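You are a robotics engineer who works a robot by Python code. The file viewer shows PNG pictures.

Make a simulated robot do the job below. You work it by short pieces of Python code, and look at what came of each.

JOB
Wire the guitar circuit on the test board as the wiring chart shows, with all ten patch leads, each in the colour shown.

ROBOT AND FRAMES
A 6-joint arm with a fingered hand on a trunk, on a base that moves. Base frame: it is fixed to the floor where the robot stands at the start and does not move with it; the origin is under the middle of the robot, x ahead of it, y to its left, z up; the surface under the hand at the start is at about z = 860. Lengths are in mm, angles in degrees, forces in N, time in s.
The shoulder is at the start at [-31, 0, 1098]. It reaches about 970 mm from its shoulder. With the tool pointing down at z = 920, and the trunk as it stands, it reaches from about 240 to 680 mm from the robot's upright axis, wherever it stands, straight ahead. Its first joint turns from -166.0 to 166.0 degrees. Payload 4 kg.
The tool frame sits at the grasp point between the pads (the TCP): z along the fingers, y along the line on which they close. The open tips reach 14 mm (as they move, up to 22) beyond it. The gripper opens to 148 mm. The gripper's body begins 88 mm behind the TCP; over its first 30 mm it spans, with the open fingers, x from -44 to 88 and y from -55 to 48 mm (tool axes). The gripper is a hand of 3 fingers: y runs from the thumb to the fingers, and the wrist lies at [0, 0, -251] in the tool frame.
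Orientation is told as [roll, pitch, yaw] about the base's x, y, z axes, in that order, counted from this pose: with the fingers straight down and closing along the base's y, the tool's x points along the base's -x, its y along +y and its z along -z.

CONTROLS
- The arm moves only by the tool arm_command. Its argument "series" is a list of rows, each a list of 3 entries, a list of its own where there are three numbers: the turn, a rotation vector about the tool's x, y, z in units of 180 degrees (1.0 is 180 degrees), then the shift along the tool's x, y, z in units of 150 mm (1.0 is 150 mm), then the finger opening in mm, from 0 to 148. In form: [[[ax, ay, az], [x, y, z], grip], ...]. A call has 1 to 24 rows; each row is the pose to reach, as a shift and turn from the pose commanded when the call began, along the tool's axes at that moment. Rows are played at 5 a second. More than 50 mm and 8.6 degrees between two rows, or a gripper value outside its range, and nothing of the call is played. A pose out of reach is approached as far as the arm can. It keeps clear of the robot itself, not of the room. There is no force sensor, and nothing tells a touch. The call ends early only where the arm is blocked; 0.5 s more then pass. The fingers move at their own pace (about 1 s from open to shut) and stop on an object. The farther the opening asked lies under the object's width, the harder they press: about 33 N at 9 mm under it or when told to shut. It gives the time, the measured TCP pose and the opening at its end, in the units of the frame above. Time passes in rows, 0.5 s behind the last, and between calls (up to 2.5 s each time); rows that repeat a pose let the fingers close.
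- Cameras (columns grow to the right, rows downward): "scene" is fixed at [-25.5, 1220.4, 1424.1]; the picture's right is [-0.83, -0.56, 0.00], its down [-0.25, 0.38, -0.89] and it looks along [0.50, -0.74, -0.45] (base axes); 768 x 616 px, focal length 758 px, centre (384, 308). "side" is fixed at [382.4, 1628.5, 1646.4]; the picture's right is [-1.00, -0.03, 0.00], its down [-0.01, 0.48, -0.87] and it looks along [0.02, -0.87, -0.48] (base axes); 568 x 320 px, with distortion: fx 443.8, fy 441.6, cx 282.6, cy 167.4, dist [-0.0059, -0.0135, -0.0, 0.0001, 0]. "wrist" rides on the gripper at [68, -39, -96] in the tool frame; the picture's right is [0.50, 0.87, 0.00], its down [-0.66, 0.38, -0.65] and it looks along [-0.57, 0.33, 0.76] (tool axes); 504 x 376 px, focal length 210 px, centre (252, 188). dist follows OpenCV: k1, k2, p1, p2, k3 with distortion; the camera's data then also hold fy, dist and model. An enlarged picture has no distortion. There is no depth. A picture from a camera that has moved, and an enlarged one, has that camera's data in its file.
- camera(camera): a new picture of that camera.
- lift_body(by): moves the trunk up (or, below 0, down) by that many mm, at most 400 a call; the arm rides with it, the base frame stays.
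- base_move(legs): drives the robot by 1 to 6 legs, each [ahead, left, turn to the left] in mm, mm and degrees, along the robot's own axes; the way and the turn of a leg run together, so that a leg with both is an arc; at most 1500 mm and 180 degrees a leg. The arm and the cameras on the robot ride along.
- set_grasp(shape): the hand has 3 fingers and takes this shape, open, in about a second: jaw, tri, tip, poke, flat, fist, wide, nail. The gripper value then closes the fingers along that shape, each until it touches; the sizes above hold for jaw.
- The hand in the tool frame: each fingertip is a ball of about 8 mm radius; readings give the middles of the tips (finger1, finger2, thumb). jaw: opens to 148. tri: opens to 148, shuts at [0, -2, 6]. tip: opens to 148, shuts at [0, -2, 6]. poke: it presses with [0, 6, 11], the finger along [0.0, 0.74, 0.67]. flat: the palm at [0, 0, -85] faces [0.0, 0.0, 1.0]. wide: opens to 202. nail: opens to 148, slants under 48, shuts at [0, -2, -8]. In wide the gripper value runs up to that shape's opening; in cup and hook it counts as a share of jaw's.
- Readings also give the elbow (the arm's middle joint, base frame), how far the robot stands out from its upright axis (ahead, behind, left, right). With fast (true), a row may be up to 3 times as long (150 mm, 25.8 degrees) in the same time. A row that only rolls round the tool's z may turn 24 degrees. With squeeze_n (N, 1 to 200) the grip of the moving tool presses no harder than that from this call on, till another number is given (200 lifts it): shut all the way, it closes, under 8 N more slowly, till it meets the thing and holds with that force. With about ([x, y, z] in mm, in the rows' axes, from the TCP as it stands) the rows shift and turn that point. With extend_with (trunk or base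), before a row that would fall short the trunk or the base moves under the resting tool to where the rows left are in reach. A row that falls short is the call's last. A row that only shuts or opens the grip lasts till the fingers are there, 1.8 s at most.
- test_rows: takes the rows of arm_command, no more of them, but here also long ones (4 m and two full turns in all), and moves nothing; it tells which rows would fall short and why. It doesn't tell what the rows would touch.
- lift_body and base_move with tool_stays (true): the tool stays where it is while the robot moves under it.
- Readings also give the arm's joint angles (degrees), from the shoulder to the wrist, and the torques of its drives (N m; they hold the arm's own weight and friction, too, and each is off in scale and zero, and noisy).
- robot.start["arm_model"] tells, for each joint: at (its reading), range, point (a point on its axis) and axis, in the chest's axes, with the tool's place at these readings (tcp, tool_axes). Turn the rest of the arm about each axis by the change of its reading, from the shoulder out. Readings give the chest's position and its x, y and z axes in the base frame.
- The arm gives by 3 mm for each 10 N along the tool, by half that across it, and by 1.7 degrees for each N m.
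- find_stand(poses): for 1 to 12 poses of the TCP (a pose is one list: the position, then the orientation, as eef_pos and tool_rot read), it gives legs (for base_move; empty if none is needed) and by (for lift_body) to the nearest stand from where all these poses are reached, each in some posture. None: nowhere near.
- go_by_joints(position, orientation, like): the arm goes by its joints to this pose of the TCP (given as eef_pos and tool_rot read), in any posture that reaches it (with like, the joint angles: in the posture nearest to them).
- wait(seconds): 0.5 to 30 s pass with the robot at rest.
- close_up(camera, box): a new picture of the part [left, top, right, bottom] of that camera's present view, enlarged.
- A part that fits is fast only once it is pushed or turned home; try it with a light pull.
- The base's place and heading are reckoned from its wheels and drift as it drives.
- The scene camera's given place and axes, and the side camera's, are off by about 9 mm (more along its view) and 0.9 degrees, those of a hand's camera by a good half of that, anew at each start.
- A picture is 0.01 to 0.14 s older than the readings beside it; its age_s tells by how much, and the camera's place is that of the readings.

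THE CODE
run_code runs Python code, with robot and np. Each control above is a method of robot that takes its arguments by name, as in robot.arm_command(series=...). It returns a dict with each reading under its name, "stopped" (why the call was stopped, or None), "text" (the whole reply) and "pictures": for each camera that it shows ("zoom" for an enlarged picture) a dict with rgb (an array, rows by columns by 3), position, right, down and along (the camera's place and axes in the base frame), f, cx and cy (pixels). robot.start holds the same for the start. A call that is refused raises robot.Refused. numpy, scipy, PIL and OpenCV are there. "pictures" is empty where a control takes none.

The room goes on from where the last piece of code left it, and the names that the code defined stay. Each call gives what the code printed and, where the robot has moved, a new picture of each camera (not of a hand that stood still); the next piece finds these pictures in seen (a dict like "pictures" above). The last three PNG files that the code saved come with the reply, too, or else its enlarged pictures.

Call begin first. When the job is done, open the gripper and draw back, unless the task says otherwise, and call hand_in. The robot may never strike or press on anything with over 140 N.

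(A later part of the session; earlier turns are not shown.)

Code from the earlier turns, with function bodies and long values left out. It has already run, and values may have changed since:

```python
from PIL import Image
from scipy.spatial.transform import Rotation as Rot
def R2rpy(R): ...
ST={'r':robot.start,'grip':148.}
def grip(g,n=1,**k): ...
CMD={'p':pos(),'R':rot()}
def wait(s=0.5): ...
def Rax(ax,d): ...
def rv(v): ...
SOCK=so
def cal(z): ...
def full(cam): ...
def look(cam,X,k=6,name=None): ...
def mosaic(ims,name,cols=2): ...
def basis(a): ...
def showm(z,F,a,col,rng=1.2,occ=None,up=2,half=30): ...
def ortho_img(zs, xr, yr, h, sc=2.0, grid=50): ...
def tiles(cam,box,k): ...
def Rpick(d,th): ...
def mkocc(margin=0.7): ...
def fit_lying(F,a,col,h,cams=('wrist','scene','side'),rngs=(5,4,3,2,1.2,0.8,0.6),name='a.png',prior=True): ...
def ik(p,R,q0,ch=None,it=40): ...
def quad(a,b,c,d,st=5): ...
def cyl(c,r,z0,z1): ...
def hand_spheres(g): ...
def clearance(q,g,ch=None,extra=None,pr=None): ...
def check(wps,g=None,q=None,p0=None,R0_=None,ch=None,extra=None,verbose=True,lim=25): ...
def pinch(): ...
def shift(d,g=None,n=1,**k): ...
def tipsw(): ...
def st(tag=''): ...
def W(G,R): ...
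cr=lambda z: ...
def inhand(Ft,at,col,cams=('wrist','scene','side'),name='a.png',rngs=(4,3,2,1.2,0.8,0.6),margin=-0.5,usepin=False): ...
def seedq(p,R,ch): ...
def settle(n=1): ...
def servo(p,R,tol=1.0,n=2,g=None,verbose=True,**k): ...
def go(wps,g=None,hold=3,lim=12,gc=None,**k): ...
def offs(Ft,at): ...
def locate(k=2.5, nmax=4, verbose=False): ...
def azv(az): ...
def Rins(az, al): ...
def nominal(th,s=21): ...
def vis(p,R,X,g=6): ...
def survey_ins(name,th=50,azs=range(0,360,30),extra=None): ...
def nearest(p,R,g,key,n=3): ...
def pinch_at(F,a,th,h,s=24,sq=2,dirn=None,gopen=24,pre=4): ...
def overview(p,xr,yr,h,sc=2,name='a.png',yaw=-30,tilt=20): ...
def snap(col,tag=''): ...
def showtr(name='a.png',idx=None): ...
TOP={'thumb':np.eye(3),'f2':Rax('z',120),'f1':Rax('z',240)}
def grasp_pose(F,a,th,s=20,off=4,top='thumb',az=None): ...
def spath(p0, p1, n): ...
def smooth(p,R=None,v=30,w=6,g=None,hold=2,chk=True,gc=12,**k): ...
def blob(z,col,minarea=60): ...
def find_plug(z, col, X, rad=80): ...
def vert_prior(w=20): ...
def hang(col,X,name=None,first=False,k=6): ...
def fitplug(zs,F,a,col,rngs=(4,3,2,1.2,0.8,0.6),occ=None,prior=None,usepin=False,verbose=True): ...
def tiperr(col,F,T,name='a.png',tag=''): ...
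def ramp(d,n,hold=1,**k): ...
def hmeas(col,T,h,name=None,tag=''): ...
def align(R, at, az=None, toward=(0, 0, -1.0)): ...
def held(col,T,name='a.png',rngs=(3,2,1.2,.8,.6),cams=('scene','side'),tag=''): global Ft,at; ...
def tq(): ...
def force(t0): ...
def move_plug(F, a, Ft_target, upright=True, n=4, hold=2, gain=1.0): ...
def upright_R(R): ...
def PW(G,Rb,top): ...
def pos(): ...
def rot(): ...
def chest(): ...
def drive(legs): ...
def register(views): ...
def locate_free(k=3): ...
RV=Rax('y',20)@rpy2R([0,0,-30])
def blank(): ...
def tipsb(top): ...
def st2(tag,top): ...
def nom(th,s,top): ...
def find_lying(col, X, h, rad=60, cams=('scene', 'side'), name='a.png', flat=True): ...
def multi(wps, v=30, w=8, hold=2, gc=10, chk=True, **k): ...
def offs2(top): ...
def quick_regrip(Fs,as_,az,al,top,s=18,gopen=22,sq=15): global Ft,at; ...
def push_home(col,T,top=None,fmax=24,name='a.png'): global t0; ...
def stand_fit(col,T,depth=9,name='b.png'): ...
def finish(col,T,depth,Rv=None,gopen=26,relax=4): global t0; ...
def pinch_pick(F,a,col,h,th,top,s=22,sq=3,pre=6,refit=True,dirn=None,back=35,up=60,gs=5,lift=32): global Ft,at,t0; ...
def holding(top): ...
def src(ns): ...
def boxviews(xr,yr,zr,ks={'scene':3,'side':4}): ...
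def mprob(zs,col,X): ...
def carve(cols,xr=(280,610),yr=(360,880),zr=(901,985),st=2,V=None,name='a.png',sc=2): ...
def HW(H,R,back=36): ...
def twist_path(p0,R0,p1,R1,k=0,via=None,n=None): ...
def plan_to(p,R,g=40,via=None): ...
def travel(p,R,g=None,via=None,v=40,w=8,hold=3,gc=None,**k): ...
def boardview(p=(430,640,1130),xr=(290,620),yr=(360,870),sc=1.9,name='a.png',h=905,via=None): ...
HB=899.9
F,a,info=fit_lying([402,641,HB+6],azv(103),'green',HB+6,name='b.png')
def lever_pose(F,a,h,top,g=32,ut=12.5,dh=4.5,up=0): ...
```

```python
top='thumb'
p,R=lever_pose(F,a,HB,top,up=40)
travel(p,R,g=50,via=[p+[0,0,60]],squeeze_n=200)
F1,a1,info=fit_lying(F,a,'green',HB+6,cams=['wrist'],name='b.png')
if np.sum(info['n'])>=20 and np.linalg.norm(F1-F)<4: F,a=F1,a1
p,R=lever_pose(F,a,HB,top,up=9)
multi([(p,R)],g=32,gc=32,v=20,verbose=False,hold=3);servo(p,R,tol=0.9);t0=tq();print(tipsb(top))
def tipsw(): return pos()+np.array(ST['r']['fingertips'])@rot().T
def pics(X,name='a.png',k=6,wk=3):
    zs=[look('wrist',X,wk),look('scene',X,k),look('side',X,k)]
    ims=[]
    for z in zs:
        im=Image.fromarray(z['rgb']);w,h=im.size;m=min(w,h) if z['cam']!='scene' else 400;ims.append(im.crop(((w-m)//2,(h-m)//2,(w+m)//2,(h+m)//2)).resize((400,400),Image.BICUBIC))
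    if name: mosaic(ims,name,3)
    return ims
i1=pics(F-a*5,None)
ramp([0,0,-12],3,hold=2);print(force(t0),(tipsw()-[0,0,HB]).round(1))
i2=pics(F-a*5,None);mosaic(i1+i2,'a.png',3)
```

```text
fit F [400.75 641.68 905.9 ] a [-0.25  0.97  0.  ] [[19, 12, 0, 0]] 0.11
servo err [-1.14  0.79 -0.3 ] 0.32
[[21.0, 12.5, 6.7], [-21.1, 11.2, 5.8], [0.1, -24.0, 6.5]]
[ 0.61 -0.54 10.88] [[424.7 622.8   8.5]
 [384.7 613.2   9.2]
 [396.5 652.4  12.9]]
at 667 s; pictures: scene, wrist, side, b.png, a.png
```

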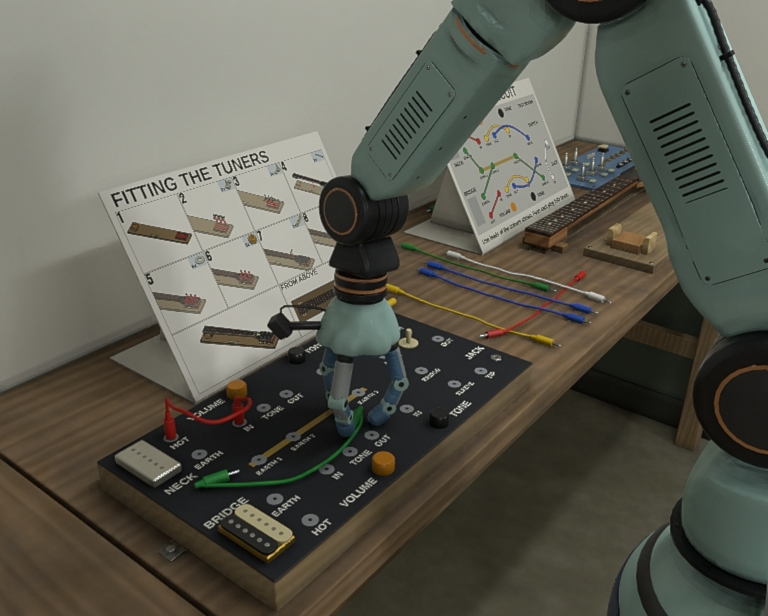

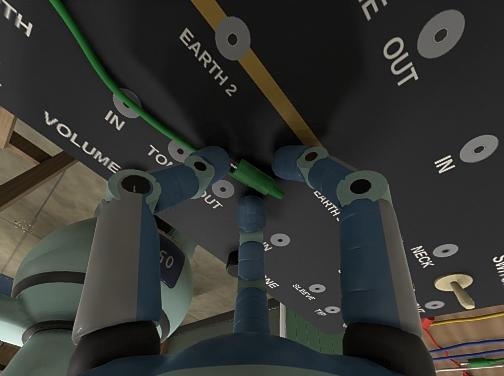

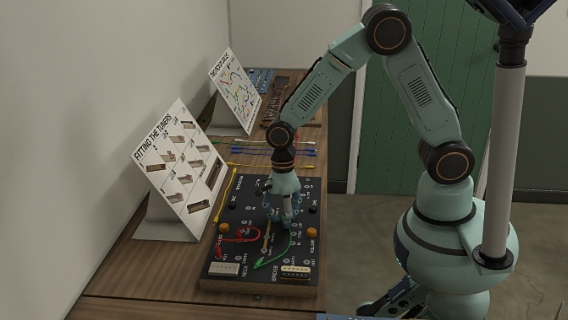

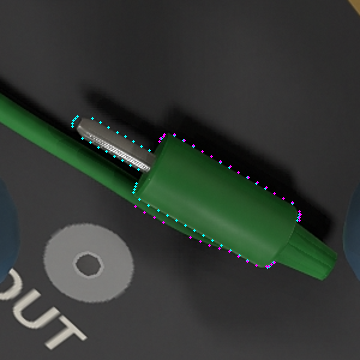

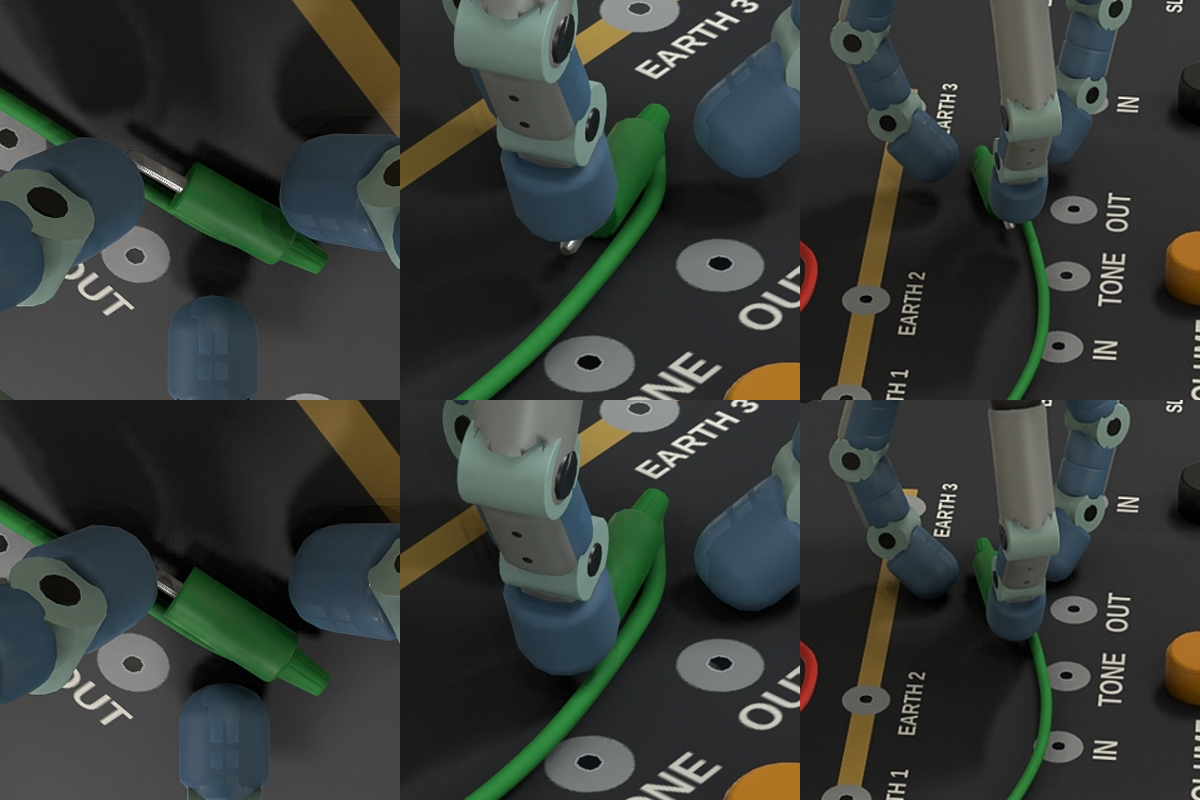

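```python
def freefit(F,a,col,name='b.png',cams=('wrist','scene','side'),rngs=(4,3,2,1.2,0.8,0.6)):
    zs=[]
    for c in cams:
        fz=cal(full(c));dep=(F-fz['position'])@fz['along'];H=fz['rgb'].shape[0]
        zs.append(look(c,F-a*10,float(np.clip(H*dep/fz['f']/75,1.5,6))))
    occ=mkocc(-0.5);F,a,info=fitplug(zs,F,a,col,rngs=rngs,occ=occ,verbose=False)
    if name: mosaic([showm(z,F,a,col,1.5,occ)[0] for z in zs],name,cols=3)
    print('F',F.round(1),'slope %.1f az %.1f'%(-np.degrees(np.arcsin(a[2])),np.degrees(np.arctan2(a[1],a[0]))),info['n'],round(info['rms'],2));return F,a,info
d=np.r_[a[:2],0]/np.linalg.norm(a[:2]);b=np.radians(16)
F2,a2,info=freefit(F+d*1.7,d*np.cos(b)-[0,0,np.sin(b)],'green')
grip(0,3,squeeze_n=5);print(force(t0),(tipsw()-[0,0,HB]).round(1),tipsb(top))
F3,a3,info=freefit(F2,a2,'green',name='c.png')
Ft=rot().T@(F3-pos());at=rot().T@a3;offs2(top)
_=pics(F-a*5)
```

```text
F [403.1 643.4 912.1] slope -6.8 az 96.6 [[28, 8, 0, 0], [1, 6, 0, 0], [14, 5, 0, 0]] 0.15
[-2.28 -2.6  10.76] [[420.8 625.    9.1]
 [394.9 624.5   9.3]
 [397.1 647.4  13.5]] [[17.2, 8.9, 6.3], [-8.0, 3.1, 6.9], [-0.2, -18.9, 5.5]]
F [410.9 641.6 913.9] slope -10.2 az 84.1 [[9, 8, 0, 0], [0, 0, 0, 0], [1, 5, 0, 0]] 0.41
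  gap 14.0 pinch s -17.6 off -1.7 top s 4.2 dist 14.3 angle 93.5 [[17.2, 8.9, 6.3], [-8.0, 3.1, 6.9], [-0.2, -18.9, 5.5]]
at 669 s; pictures: scene, wrist, side, b.png, c.png, a.png
```

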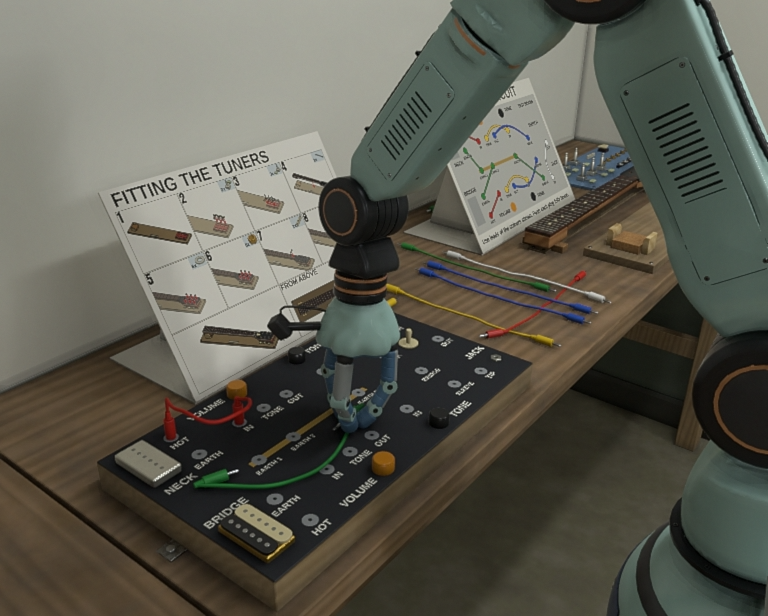

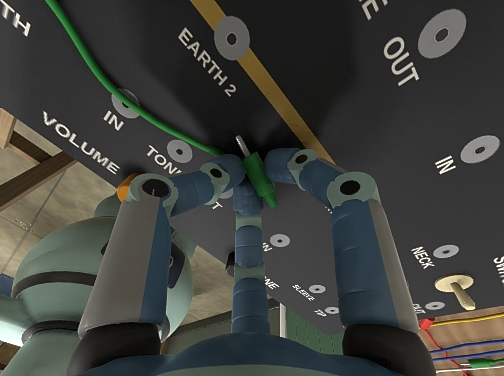

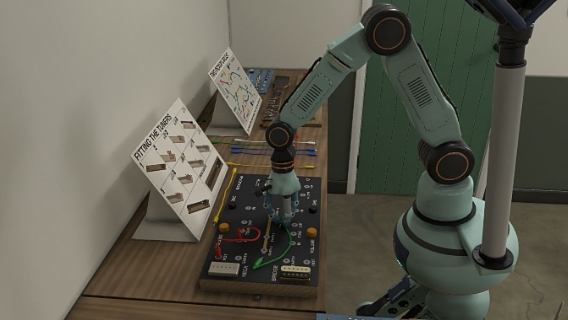

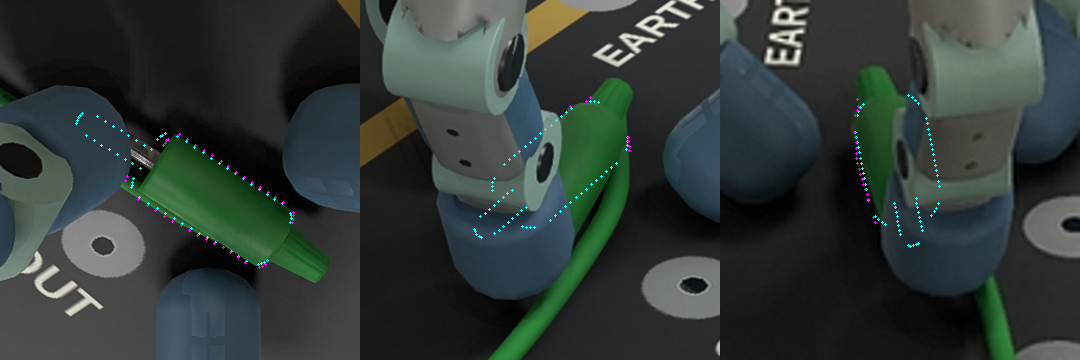

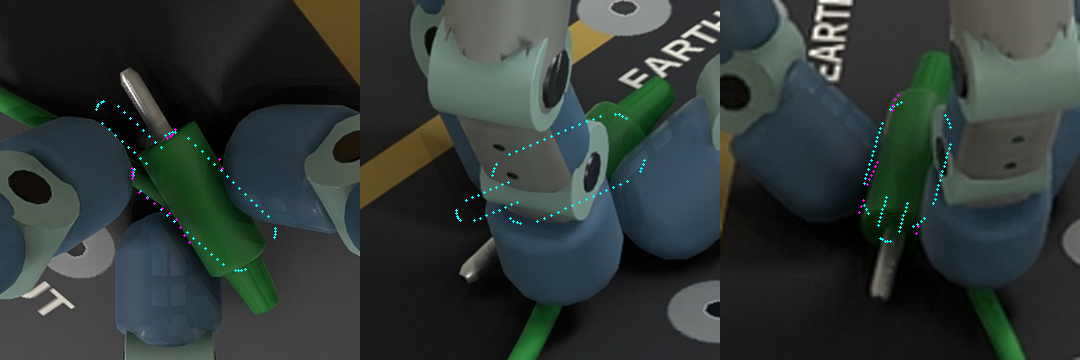

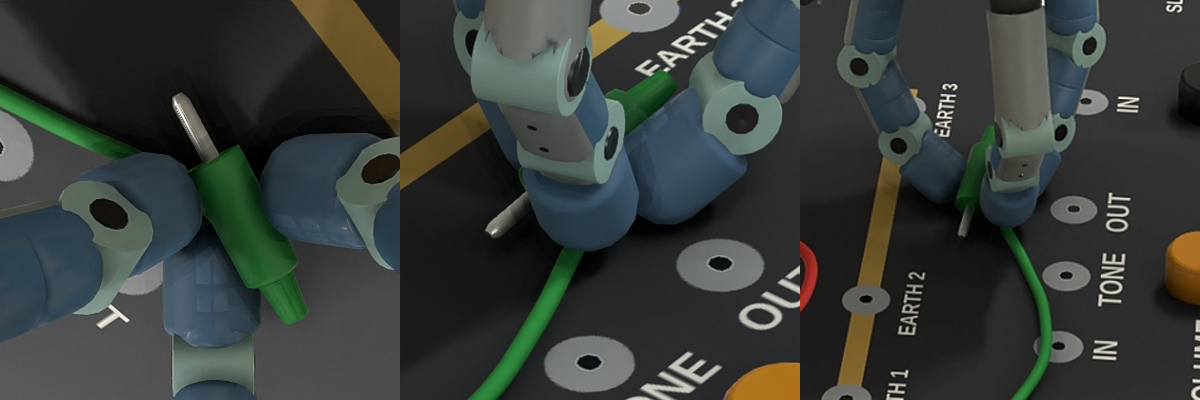

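```python
best=None
for az in(65,75):
  for sl in(15,25):
    b=np.radians(sl);Fq,aq,info=freefit(np.array([412,644,HB+7.]),azv(az)*np.cos(b)-[0,0,np.sin(b)],'green',name=None)
    sc=np.sum(info['n'])-30*info['rms']
    if best is None or sc>best[0]: best=(sc,Fq,aq)
F3,a3,info=freefit(best[1],best[2],'green',name='b.png');print((tipsw()-[0,0,HB]).round(1))
```

```text
F [412.3 642.7 909.1] slope 13.1 az 74.2 [[19, 15, 0, 0], [0, 2, 0, 0], [5, 1, 0, 0]] 0.23
F [412.3 642.7 909.2] slope 13.3 az 74.3 [[19, 15, 0, 0], [0, 2, 0, 0], [8, 1, 0, 0]] 0.22
F [411.8 642.4 908.1] slope 14.0 az 74.7 [[19, 16, 0, 0], [0, 2, 0, 0], [10, 2, 0, 0]] 0.23
F [412.4 642.9 909.2] slope 14.6 az 74.7 [[20, 16, 0, 0], [1, 2, 0, 0], [14, 3, 0, 0]] 0.26
F [412.4 642.9 909.2] slope 14.6 az 74.8 [[20, 16, 0, 0], [1, 2, 0, 0], [14, 3, 0, 0]] 0.23
[[420.8 625.    9.1]
 [394.9 624.5   9.3]
 [397.1 647.4  13.5]]
at 669 s; pictures: b.png
```

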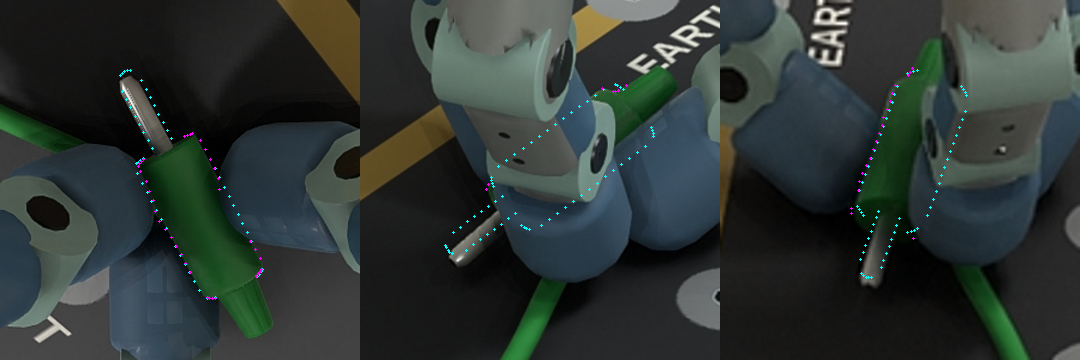

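```python
G=np.array([407.8,625.5,HB+10.3])
def TW(G,az,th,top,yy=7.2):
    Rb=Rpick(azv(az),th);return (G-Rb@[0,yy,6],Rb@TOP[top])
multi([TW(G,95,22,top,6.5),TW(G,85,45,top)],w=7,v=10,g=12,gc=12,verbose=False,hold=2)
print(force(t0),(tipsw()-[0,0,HB]).round(1),tipsb(top))
b=np.radians(22);F4,a4,info=freefit(F3,azv(82)*np.cos(b)-[0,0,np.sin(b)],'green',name='b.png')
Ft=rot().T@(F4-pos());at=rot().T@a4;offs2(top)
_=pics(F3-a3*8)
```

```text
[ 1.7  -0.44 -2.62] [[418.9 625.5   8.1]
 [394.7 626.8   8.8]
 [408.7 643.1  24.7]] [[11.6, 8.3, 6.5], [-12.6, 8.4, 5.4], [-0.1, -15.2, 6.6]]
F [416.4 642.5 911.8] slope 8.2 az 61.6 [[15, 12, 0, 0], [1, 0, 0, 0], [0, 0, 0, 0]] 0.16
  gap 14.4 pinch s -18.3 off -5.6 top s -4.9 dist 14.1 angle 42.0 [[11.6, 8.3, 6.5], [-12.6, 8.4, 5.4], [-0.1, -15.2, 6.6]]
at 673 s; pictures: scene, wrist, side, b.png, a.png
```

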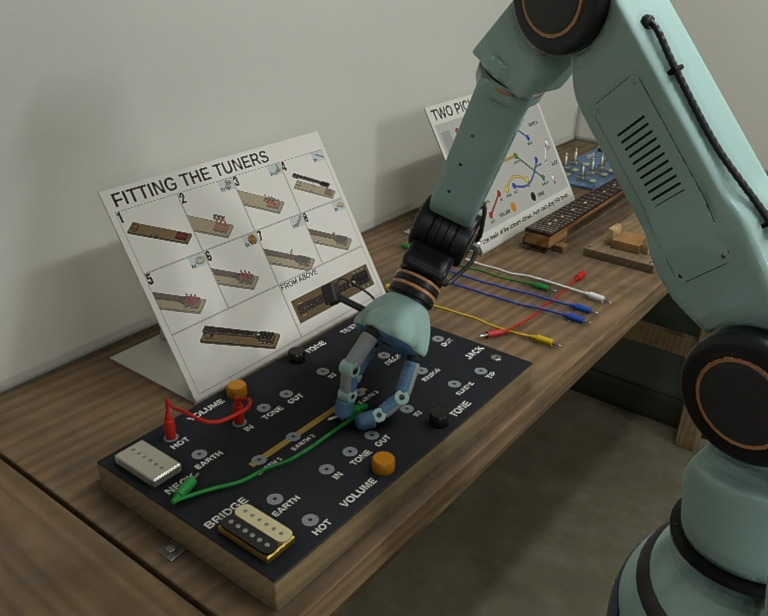

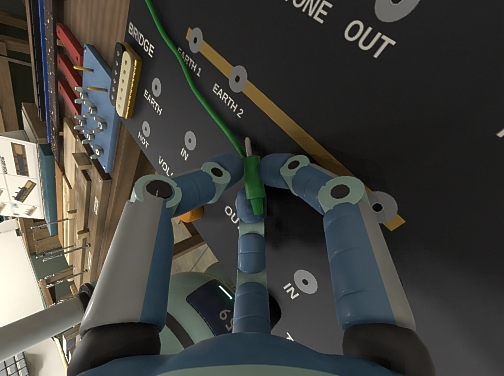

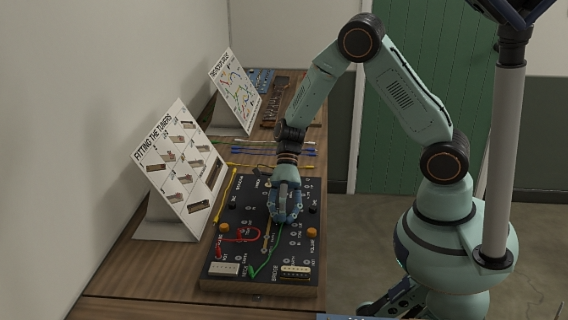

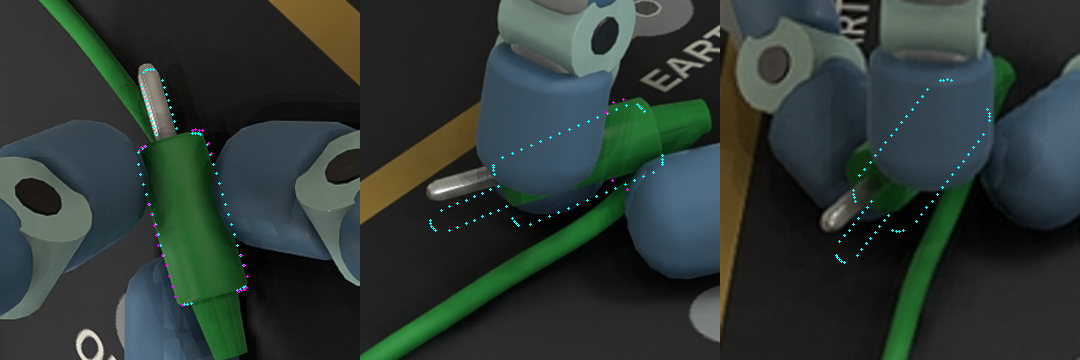

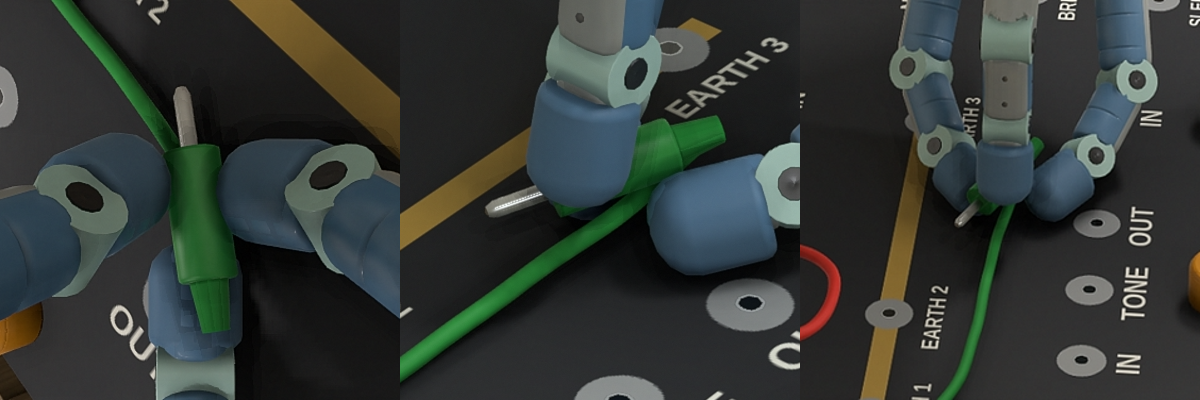

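```python
def multifit(F0,a0,col,name='b.png',spread=12,cams=('wrist','scene','side')):
    zs=[]
    for c in cams:
        fz=cal(full(c));dep=(F0-fz['position'])@fz['along'];H=fz['rgb'].shape[0]
        zs.append(look(c,F0-a0*10,float(np.clip(H*dep/fz['f']/75,1.5,6))))
    occ=mkocc(-1.0);u,v=basis(a0);c0=F0-13*a0;best=None
    for du,dv in[(0,0),(1,0),(-1,0),(0,1),(0,-1),(1,1),(-1,-1),(1,-1),(-1,1)]:
        aa=a0+np.tan(np.radians(spread))*(du*u+dv*v);aa/=np.linalg.norm(aa)
        Fq,aq,info=fitplug(zs,c0+13*aa,aa,col,rngs=(4,2.5,1.5,.8),occ=occ,verbose=False);sc=np.sum(info['n'])-30*info['rms']
        if best is None or sc>best[0]: best=(sc,Fq,aq)
    F,a,info=fitplug(zs,best[1],best[2],col,rngs=(1.2,.8,.6),occ=occ,verbose=False)
    if name: mosaic([showm(z,F,a,col,1.5,occ)[0] for z in zs],name,cols=3)
    print('F',F.round(1),'slope %.1f az %.1f'%(-np.degrees(np.arcsin(a[2])),np.degrees(np.arctan2(a[1],a[0]))),info['n'],round(info['rms'],2));return F,a,info
def contacts(F,a):
    T=tipsw();v=T-F;s=-(v@a);rad=v+np.outer(s,a);u,w=basis(a);an=np.degrees(np.arctan2(rad@w,rad@u));o=np.sort(an);gaps=np.diff(np.r_[o,o[0]+360])
    print('  s',s.round(1),'dist',np.linalg.norm(rad,axis=1).round(1),'gaps',gaps.round(0),'angle to tool %.0f'%np.degrees(np.arccos(a@rot()[:,2])));return s,gaps
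wait(0.5)
b=np.radians(5);F4,a4,info=multifit(np.array([418,641,HB+13.]),azv(52)*np.cos(b)-[0,0,np.sin(b)],'green');contacts(F4,a4);print(tipsb(top))
```

```text
F [418.1 641.4 914.2] slope 5.7 az 59.5 [[14, 11, 0, 0], [7, 8, 0, 0], [6, 8, 0, 0]] 0.3
  s [13.  22.6  6.3] dist [11.4 14.6 12.1] gaps [163. 117.  80.] angle to tool 45
[[12.0, 7.7, 5.4], [-12.2, 6.9, 5.8], [0.1, -13.4, 5.2]]
at 674 s; pictures: scene, wrist, side, b.png
```

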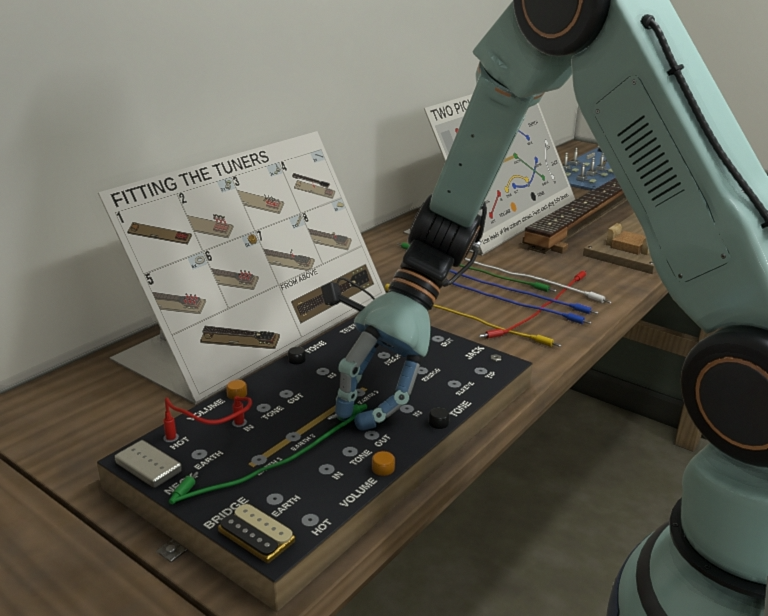

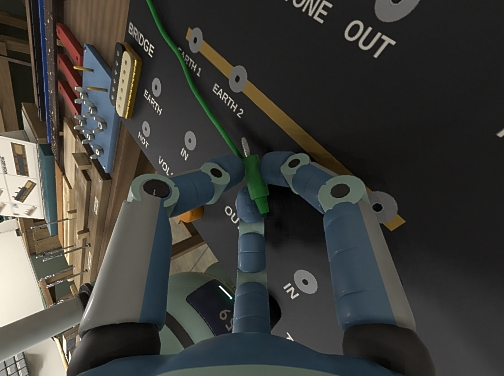

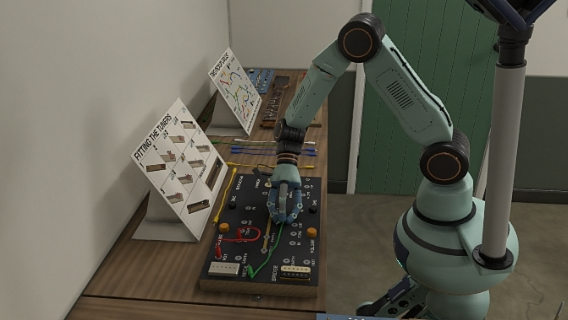

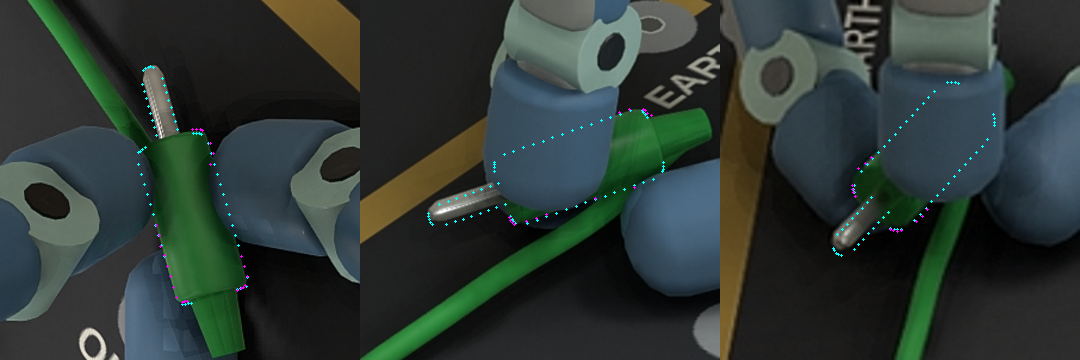

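```python
Ft=rot().T@(F4-pos());at=rot().T@a4
ramp([0,0,25],2,hold=0);grip(0,2,squeeze_n=10);ramp([0,0,45],3,hold=2)
F5,a5,info=multifit(pos()+rot()@Ft,rot()@at,'green');contacts(F5,a5);print(tipsb(top))
Ft=rot().T@(F5-pos());at=rot().T@a5
_=pics(F5-a5*10,k=4,wk=2)
```

```text
F [421.8 644.8 979. ] slope 33.7 az 76.0 [[11, 21, 0, 0], [8, 8, 0, 0], [10, 8, 0, 0]] 0.12
  s [16.6 18.4 16.1] dist [10.6 11.7 11.8] gaps [100.  71. 189.] angle to tool 13
[[12.9, 5.8, 6.0], [-3.6, 0.8, 5.4], [0.1, -12.5, 4.7]]
at 677 s; pictures: scene, wrist, side, b.png, a.png
```

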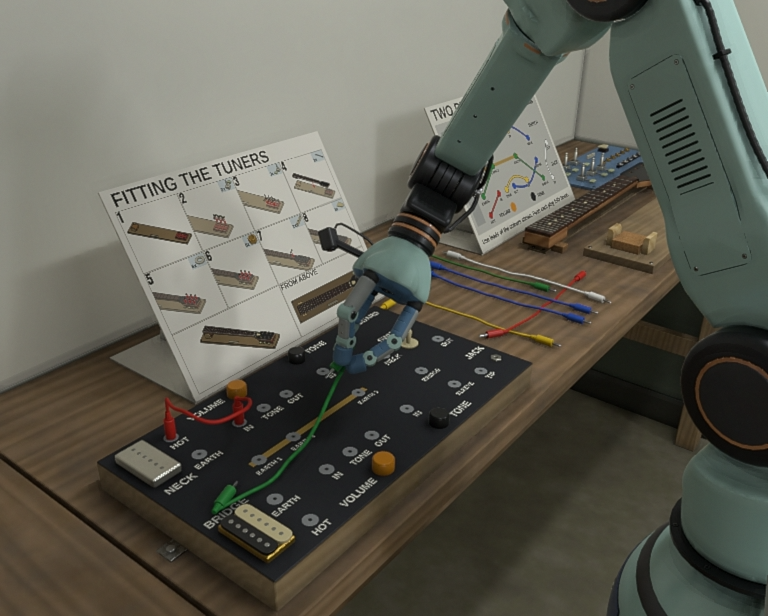

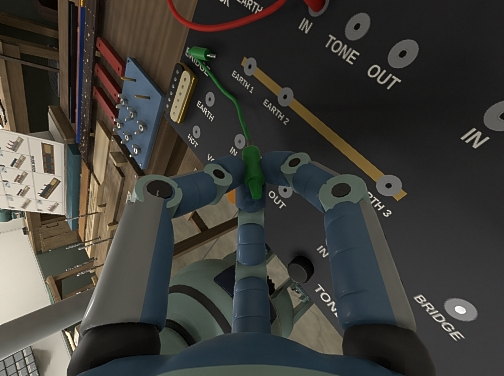

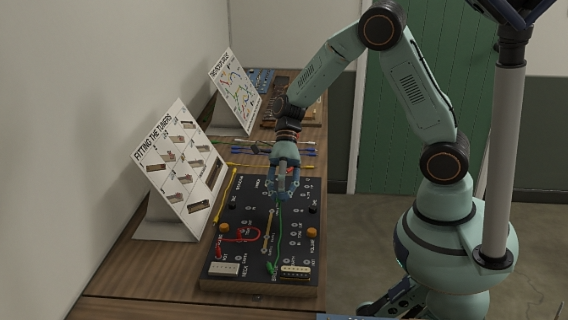

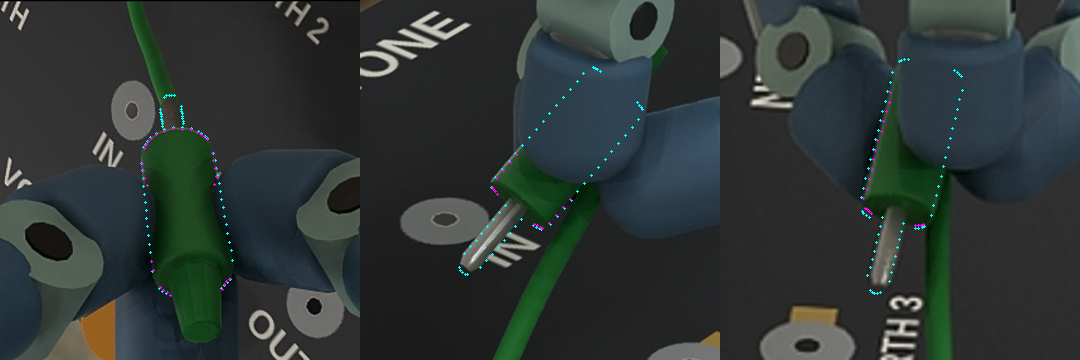

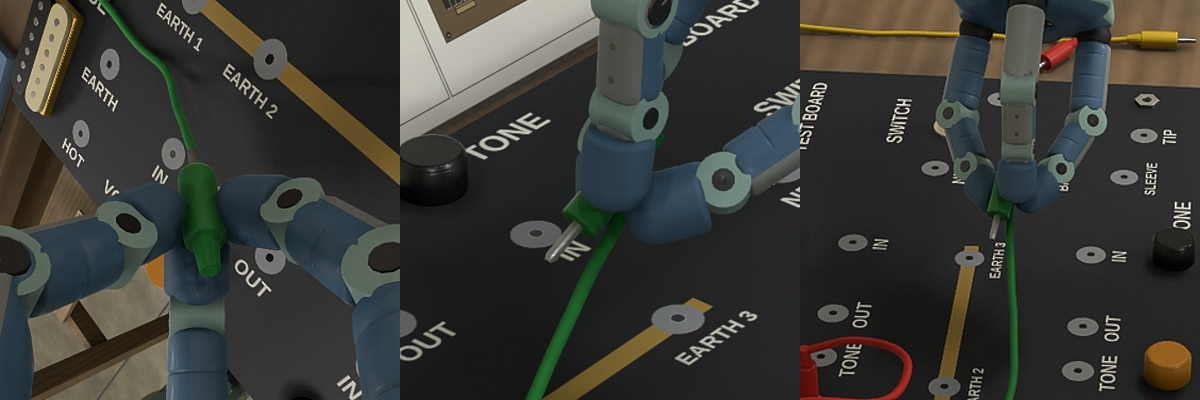

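```python
def camaz(R,az):
    c=R@[68,-39,0.];return Rax('z',(az-np.degrees(np.arctan2(c[1],c[0]))+180)%360-180)@R
def FW(Fp,R): return (np.array(Fp,float)-R@Ft,R)
Ri=camaz(align(rot(),at),90);T=SOCK['N_EARTH']
wps=[FW([425,680,1080],rot()),FW([425,690,1200],Ri),FW([420,560,1215],Ri),FW([412,505,1195],Ri),FW([418,540,1155],Ri),FW([440,610,1120],Ri),FW([480,710,1040],Ri),FW(T+[0,0,85],Ri)]
ok,c,q=check(wps,g=10)
if ok:
    multi(wps[:4],v=35,w=8,hold=0,g=1,squeeze_n=7,verbose=False);print(tipsb(top));zz=look('scene',np.array([420,560,1050.]),1.8,'b.png')
    multi(wps[4:],v=30,w=8,hold=2,verbose=False);print(tipsb(top))
    F5,a5,info=multifit(pos()+rot()@Ft,rot()@at,'green',name='a.png',spread=8);contacts(F5,a5)
```

```text
0 q [ 17.   6. 114.  50.  72.  54.]  {}
1 q [-21.  -1.  88. -16.  84.  53.]  {}
2 q [ -1.  -5.  91. -12.  81.  32.]  {}
3 q [  9.  -6.  95. -10.  76.  24.]  {}
4 q [  3.  -5. 100. -12.  70.  31.]  {}
5 q [ -8.  -0. 100. -15.  68.  44.]  {}
6 q [-19.  13.  96. -18.  63.  58.]  {}
7 q [-24.  24.  88. -19.  61.  64.]  {}
[[12.9, 5.8, 6.0], [-3.3, 1.5, 5.7], [0.1, -12.5, 4.7]]
[[12.9, 5.8, 6.0], [-3.3, 1.5, 5.7], [0.1, -12.5, 4.7]]
F [512.6 776.8 983.9] slope 88.4 az -45.5 [[8, 4, 0, 0], [14, 16, 0, 0], [10, 21, 0, 0]] 0.2
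  s [15.4 17.  15.3] dist [10.9 11.  11.5] gaps [ 99.  79. 182.] angle to tool 12
at 686 s; pictures: scene, wrist, side, b.png, a.png
```

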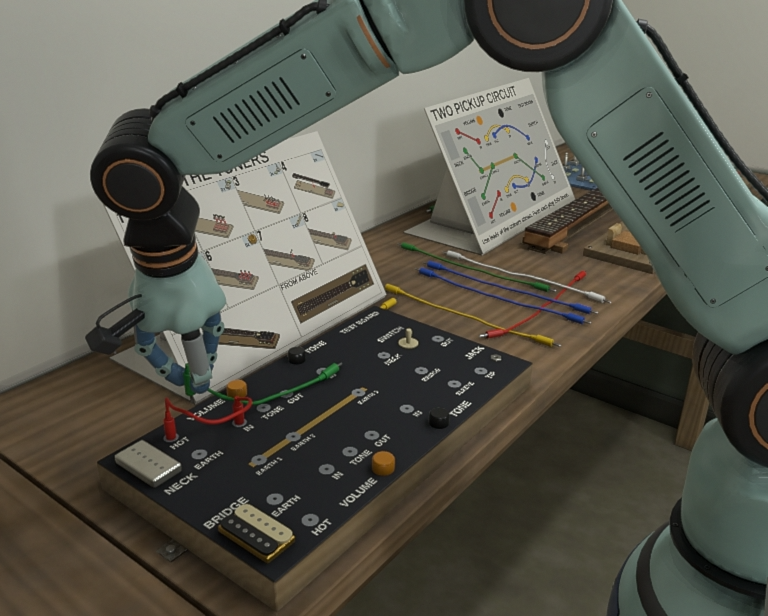

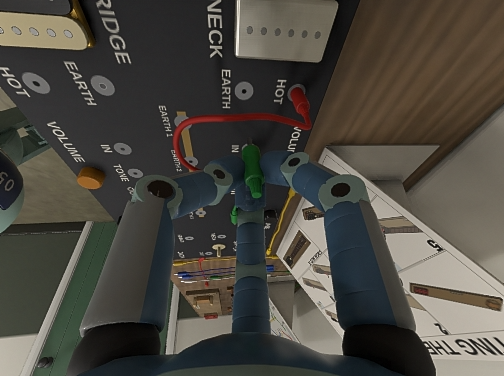

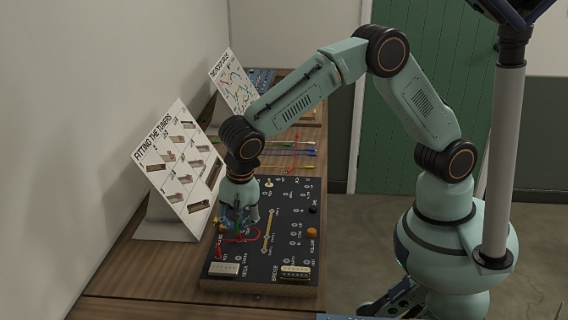

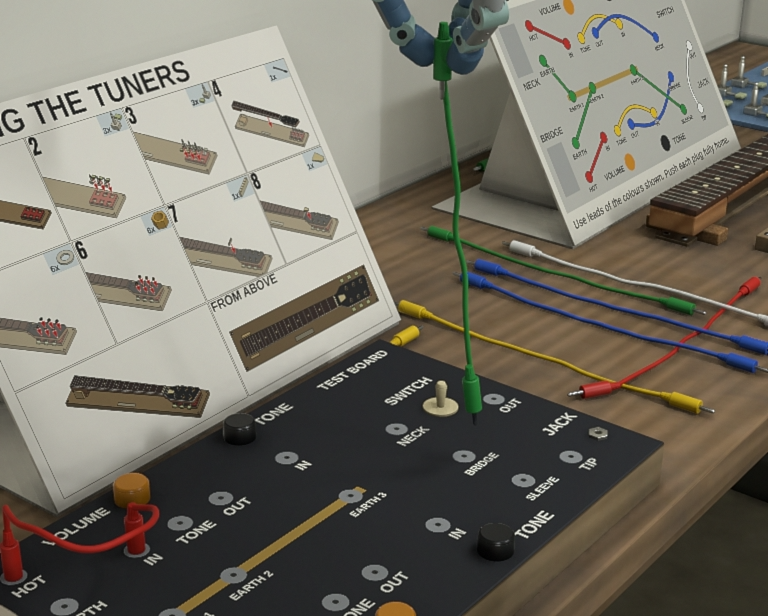

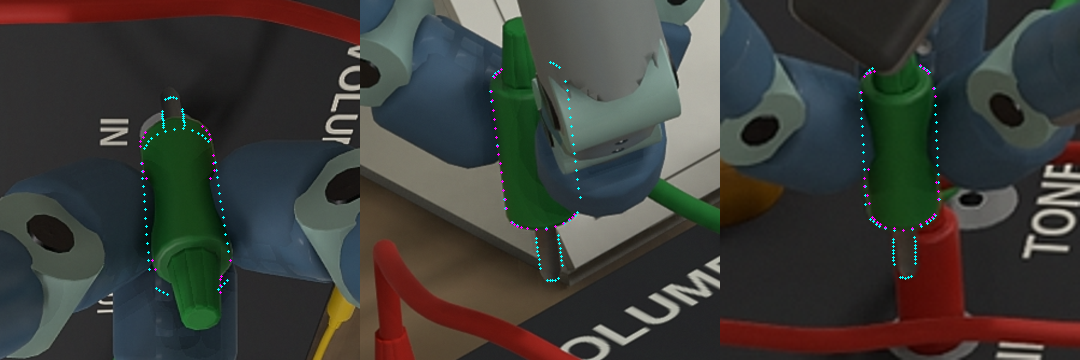

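```python
F,a,e=held('green',T,name=None)
move_plug(F,a,T+[0,0,13.7+12],n=5,hold=2)
F,a,e=held('green',T,name='b.png');print(tipsb(top))
z=look('scene',np.array([470,670,930.]),2.8);z2=look('side',np.array([470,670,930.]),4);mosaic([z,z2],'a.png')
```

```text
t 685.8 tip-hole [-1.07  1.81 70.22] a [ 0.02 -0.02 -1.  ] [[13, 15, 0, 0], [8, 21, 0, 0]] 0.12 sd [0.16 0.23 0.08]
 t 687.5 tip-hole [ 1.99  0.19 11.84] a [-0.02  0.01 -1.  ] [[14, 16, 0, 0], [8, 17, 0, 0]] 0.07 sd [0.18 0.23 0.07]
[[12.9, 5.8, 6.0], [-2.9, 0.4, 5.2], [0.1, -12.5, 4.7]]
at 688 s; pictures: scene, wrist, side, b.png, a.png
```

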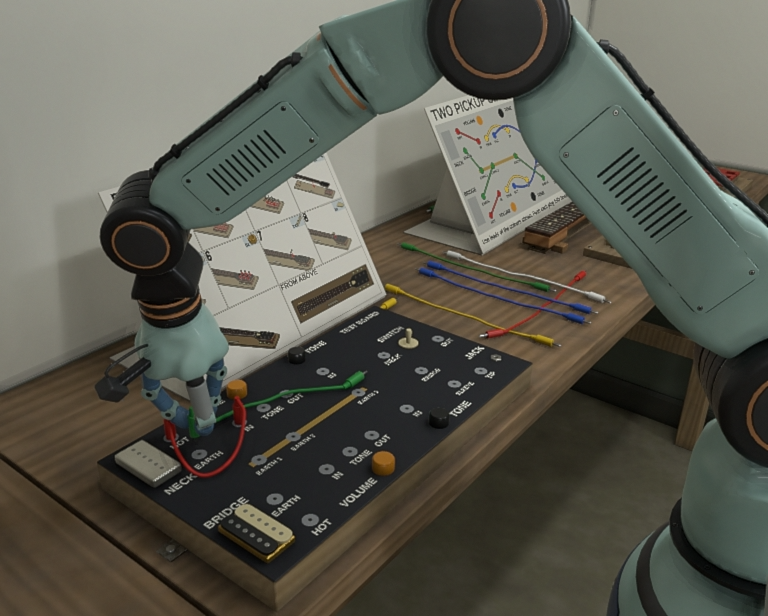

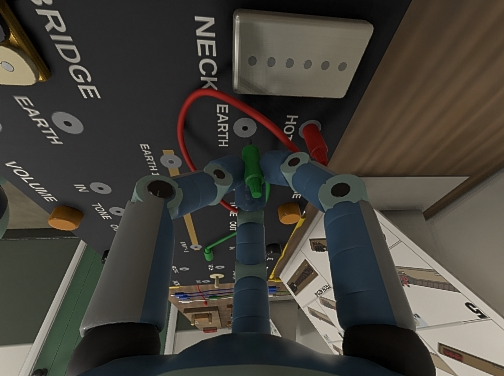

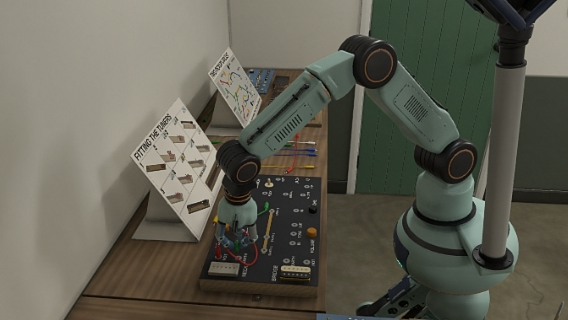

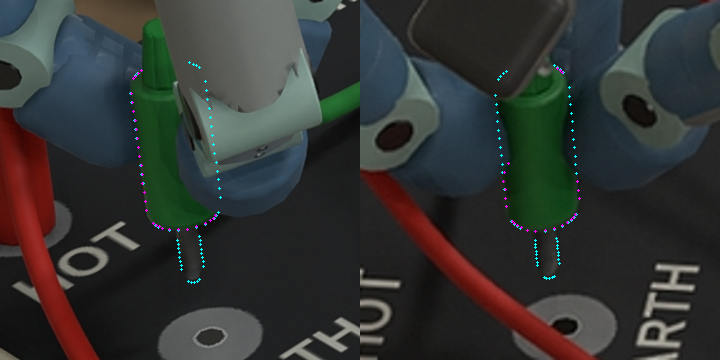

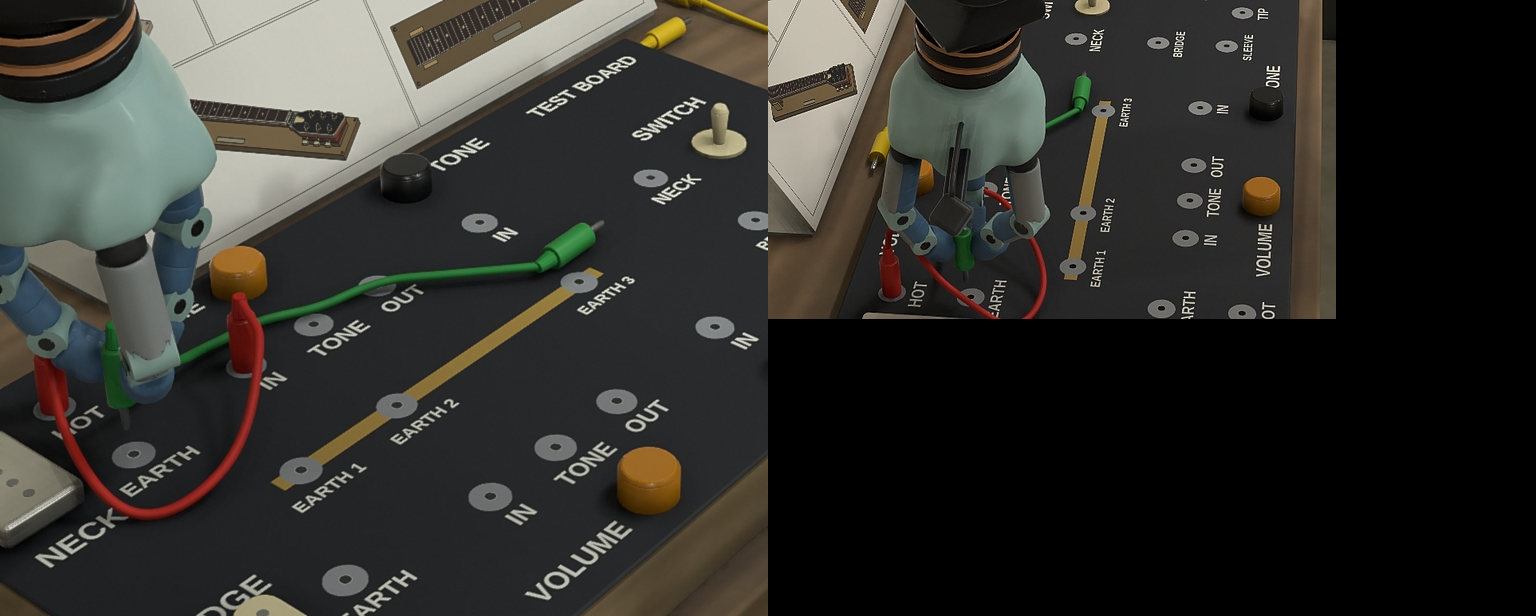

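```python
def centre(col,T,h=2.5,tol=0.6,nmax=4,name=None):
    for i in range(nmax):
        F,a,e=held(col,T,name=name)
        if np.linalg.norm(e[:2])<tol and e[2]<h+1.5: break
        move_plug(F,a,T+[0,0,13.7+h],n=2 if abs(e[2]-h)>4 else 1,hold=2,gain=1 if i==0 else .85,upright=i==0)
    else: F,a,e=held(col,T,name=name)
    return F,a,e
F,a,e=centre('green',T)
if np.linalg.norm(e[:2])<1.0:
    t0=tq()
    ramp([0,0,-e[2]-4],2,hold=1,squeeze_n=14);F,a,e=held('green',T,name=None);print(force(t0),tipsb(top))
    if e[2]<-2:
        ramp([0,0,-6],2,hold=1);F,a,e=held('green',T,name='a.png');print(force(t0),tipsb(top))
```

```text
t 687.5 tip-hole [ 1.86  0.41 11.78] a [-0.03  0.02 -1.  ] [[14, 16, 0, 0], [8, 16, 0, 0]] 0.08 sd [0.17 0.25 0.07]
 t 688.4 tip-hole [-1.    0.89  3.15] a [-0.    0.02 -1.  ] [[8, 10, 0, 0], [9, 13, 0, 0]] 0.11 sd [0.18 0.25 0.09]
 t 689.1 tip-hole [-0.05 -0.23  2.11] a [ 0.02  0.01 -1.  ] [[14, 15, 0, 0], [8, 13, 0, 0]] 0.1 sd [0.22 0.25 0.1 ]
 t 689.8 tip-hole [ 0.26  0.1  -1.91] a [ 0.06  0.01 -1.  ] [[14, 17, 0, 0], [7, 13, 0, 0]] 0.11 sd [0.2  0.23 0.1 ]
[0.5  0.56 2.54] [[13.6, 6.1, 4.8], [-2.3, 0.2, 5.6], [-0.5, -10.4, 4.8]]
at 690 s; pictures: scene, wrist, side, 1142_zoom.png, 1144_zoom.png, 1145_zoom.png
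```

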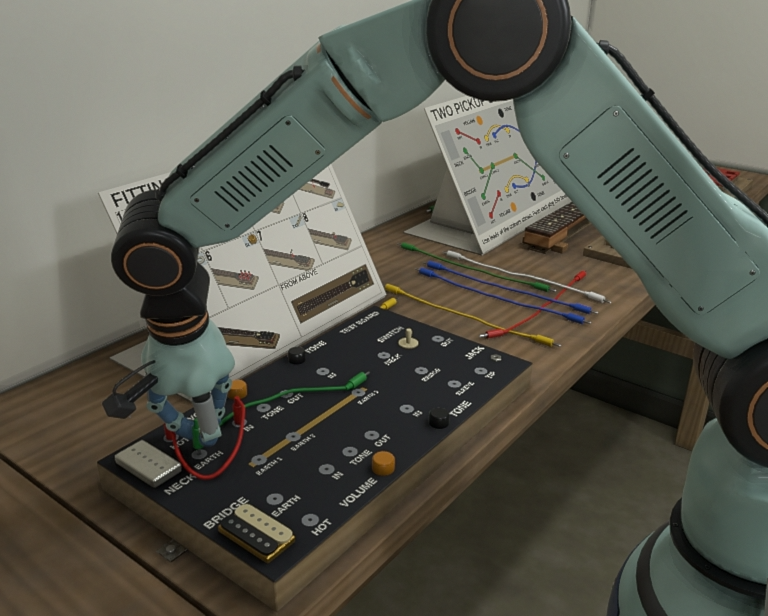

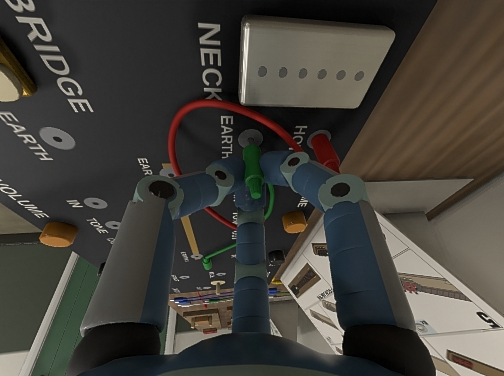

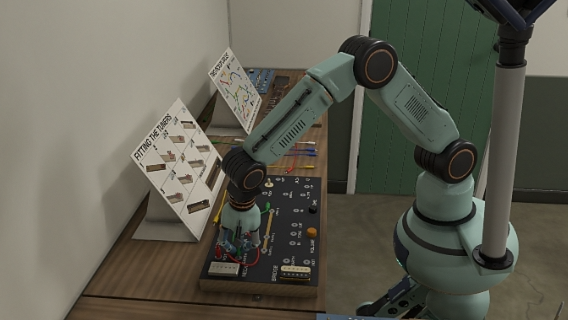

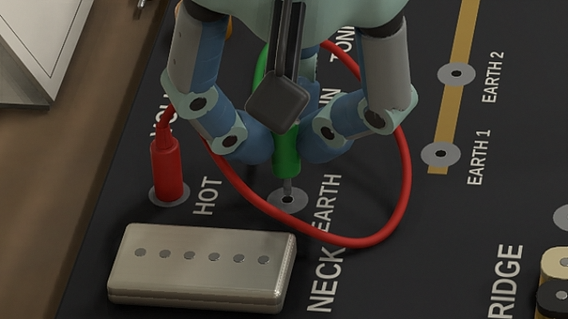

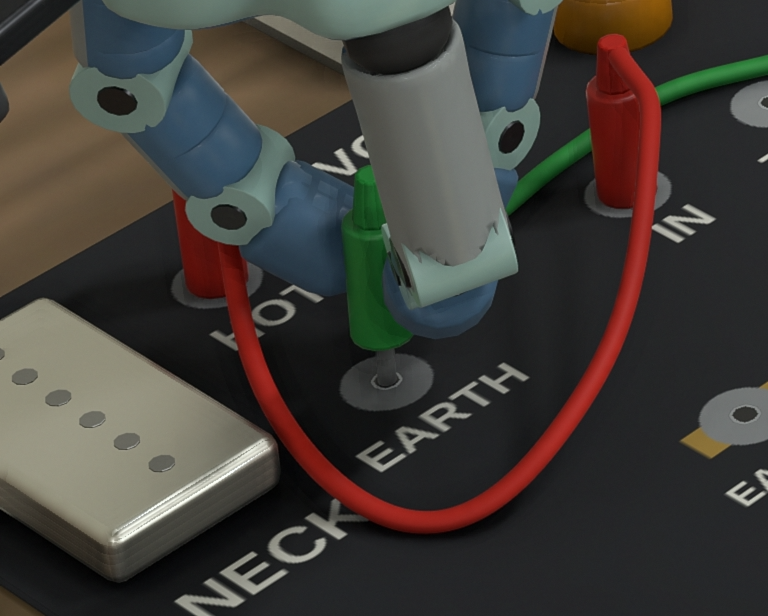

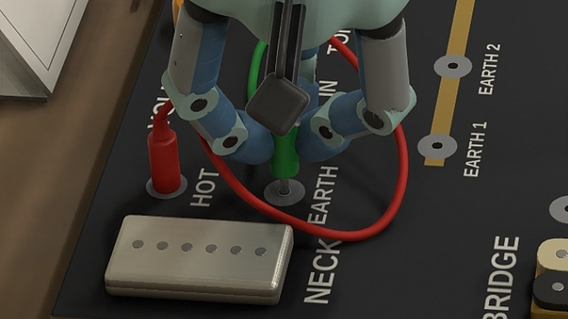

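```python
for i in range(3):
    ramp([0,0,-4.5],2,hold=1);F,a,e=held('green',T,name='a.png');f=force(t0);print(f,tipsb(top))
    if e[2]<-7.5 or f[2]>15 or a[2]>-0.98: break
```

```text
t 690.7 tip-hole [-0.51  1.02 -5.68] a [-0.02  0.08 -1.  ] [[11, 13, 0, 0], [8, 13, 0, 0]] 0.14 sd [0.4  0.37 0.1 ]
[-0.3   0.26  4.88] [[13.6, 6.1, 4.8], [-2.3, 0.2, 5.6], [-0.4, -11.3, 3.4]]
 t 691.3 tip-hole [ 0.91 -0.04 -8.56] a [ 0.05  0.01 -1.  ] [[14, 17, 0, 0], [8, 13, 0, 0]] 0.18 sd [0.21 0.24 0.11]
[ 0.14  0.07 11.53] [[13.6, 6.1, 4.8], [-2.3, 0.2, 5.6], [0.0, -9.8, 4.1]]
at 691 s; pictures: scene, wrist, side, a.png
```

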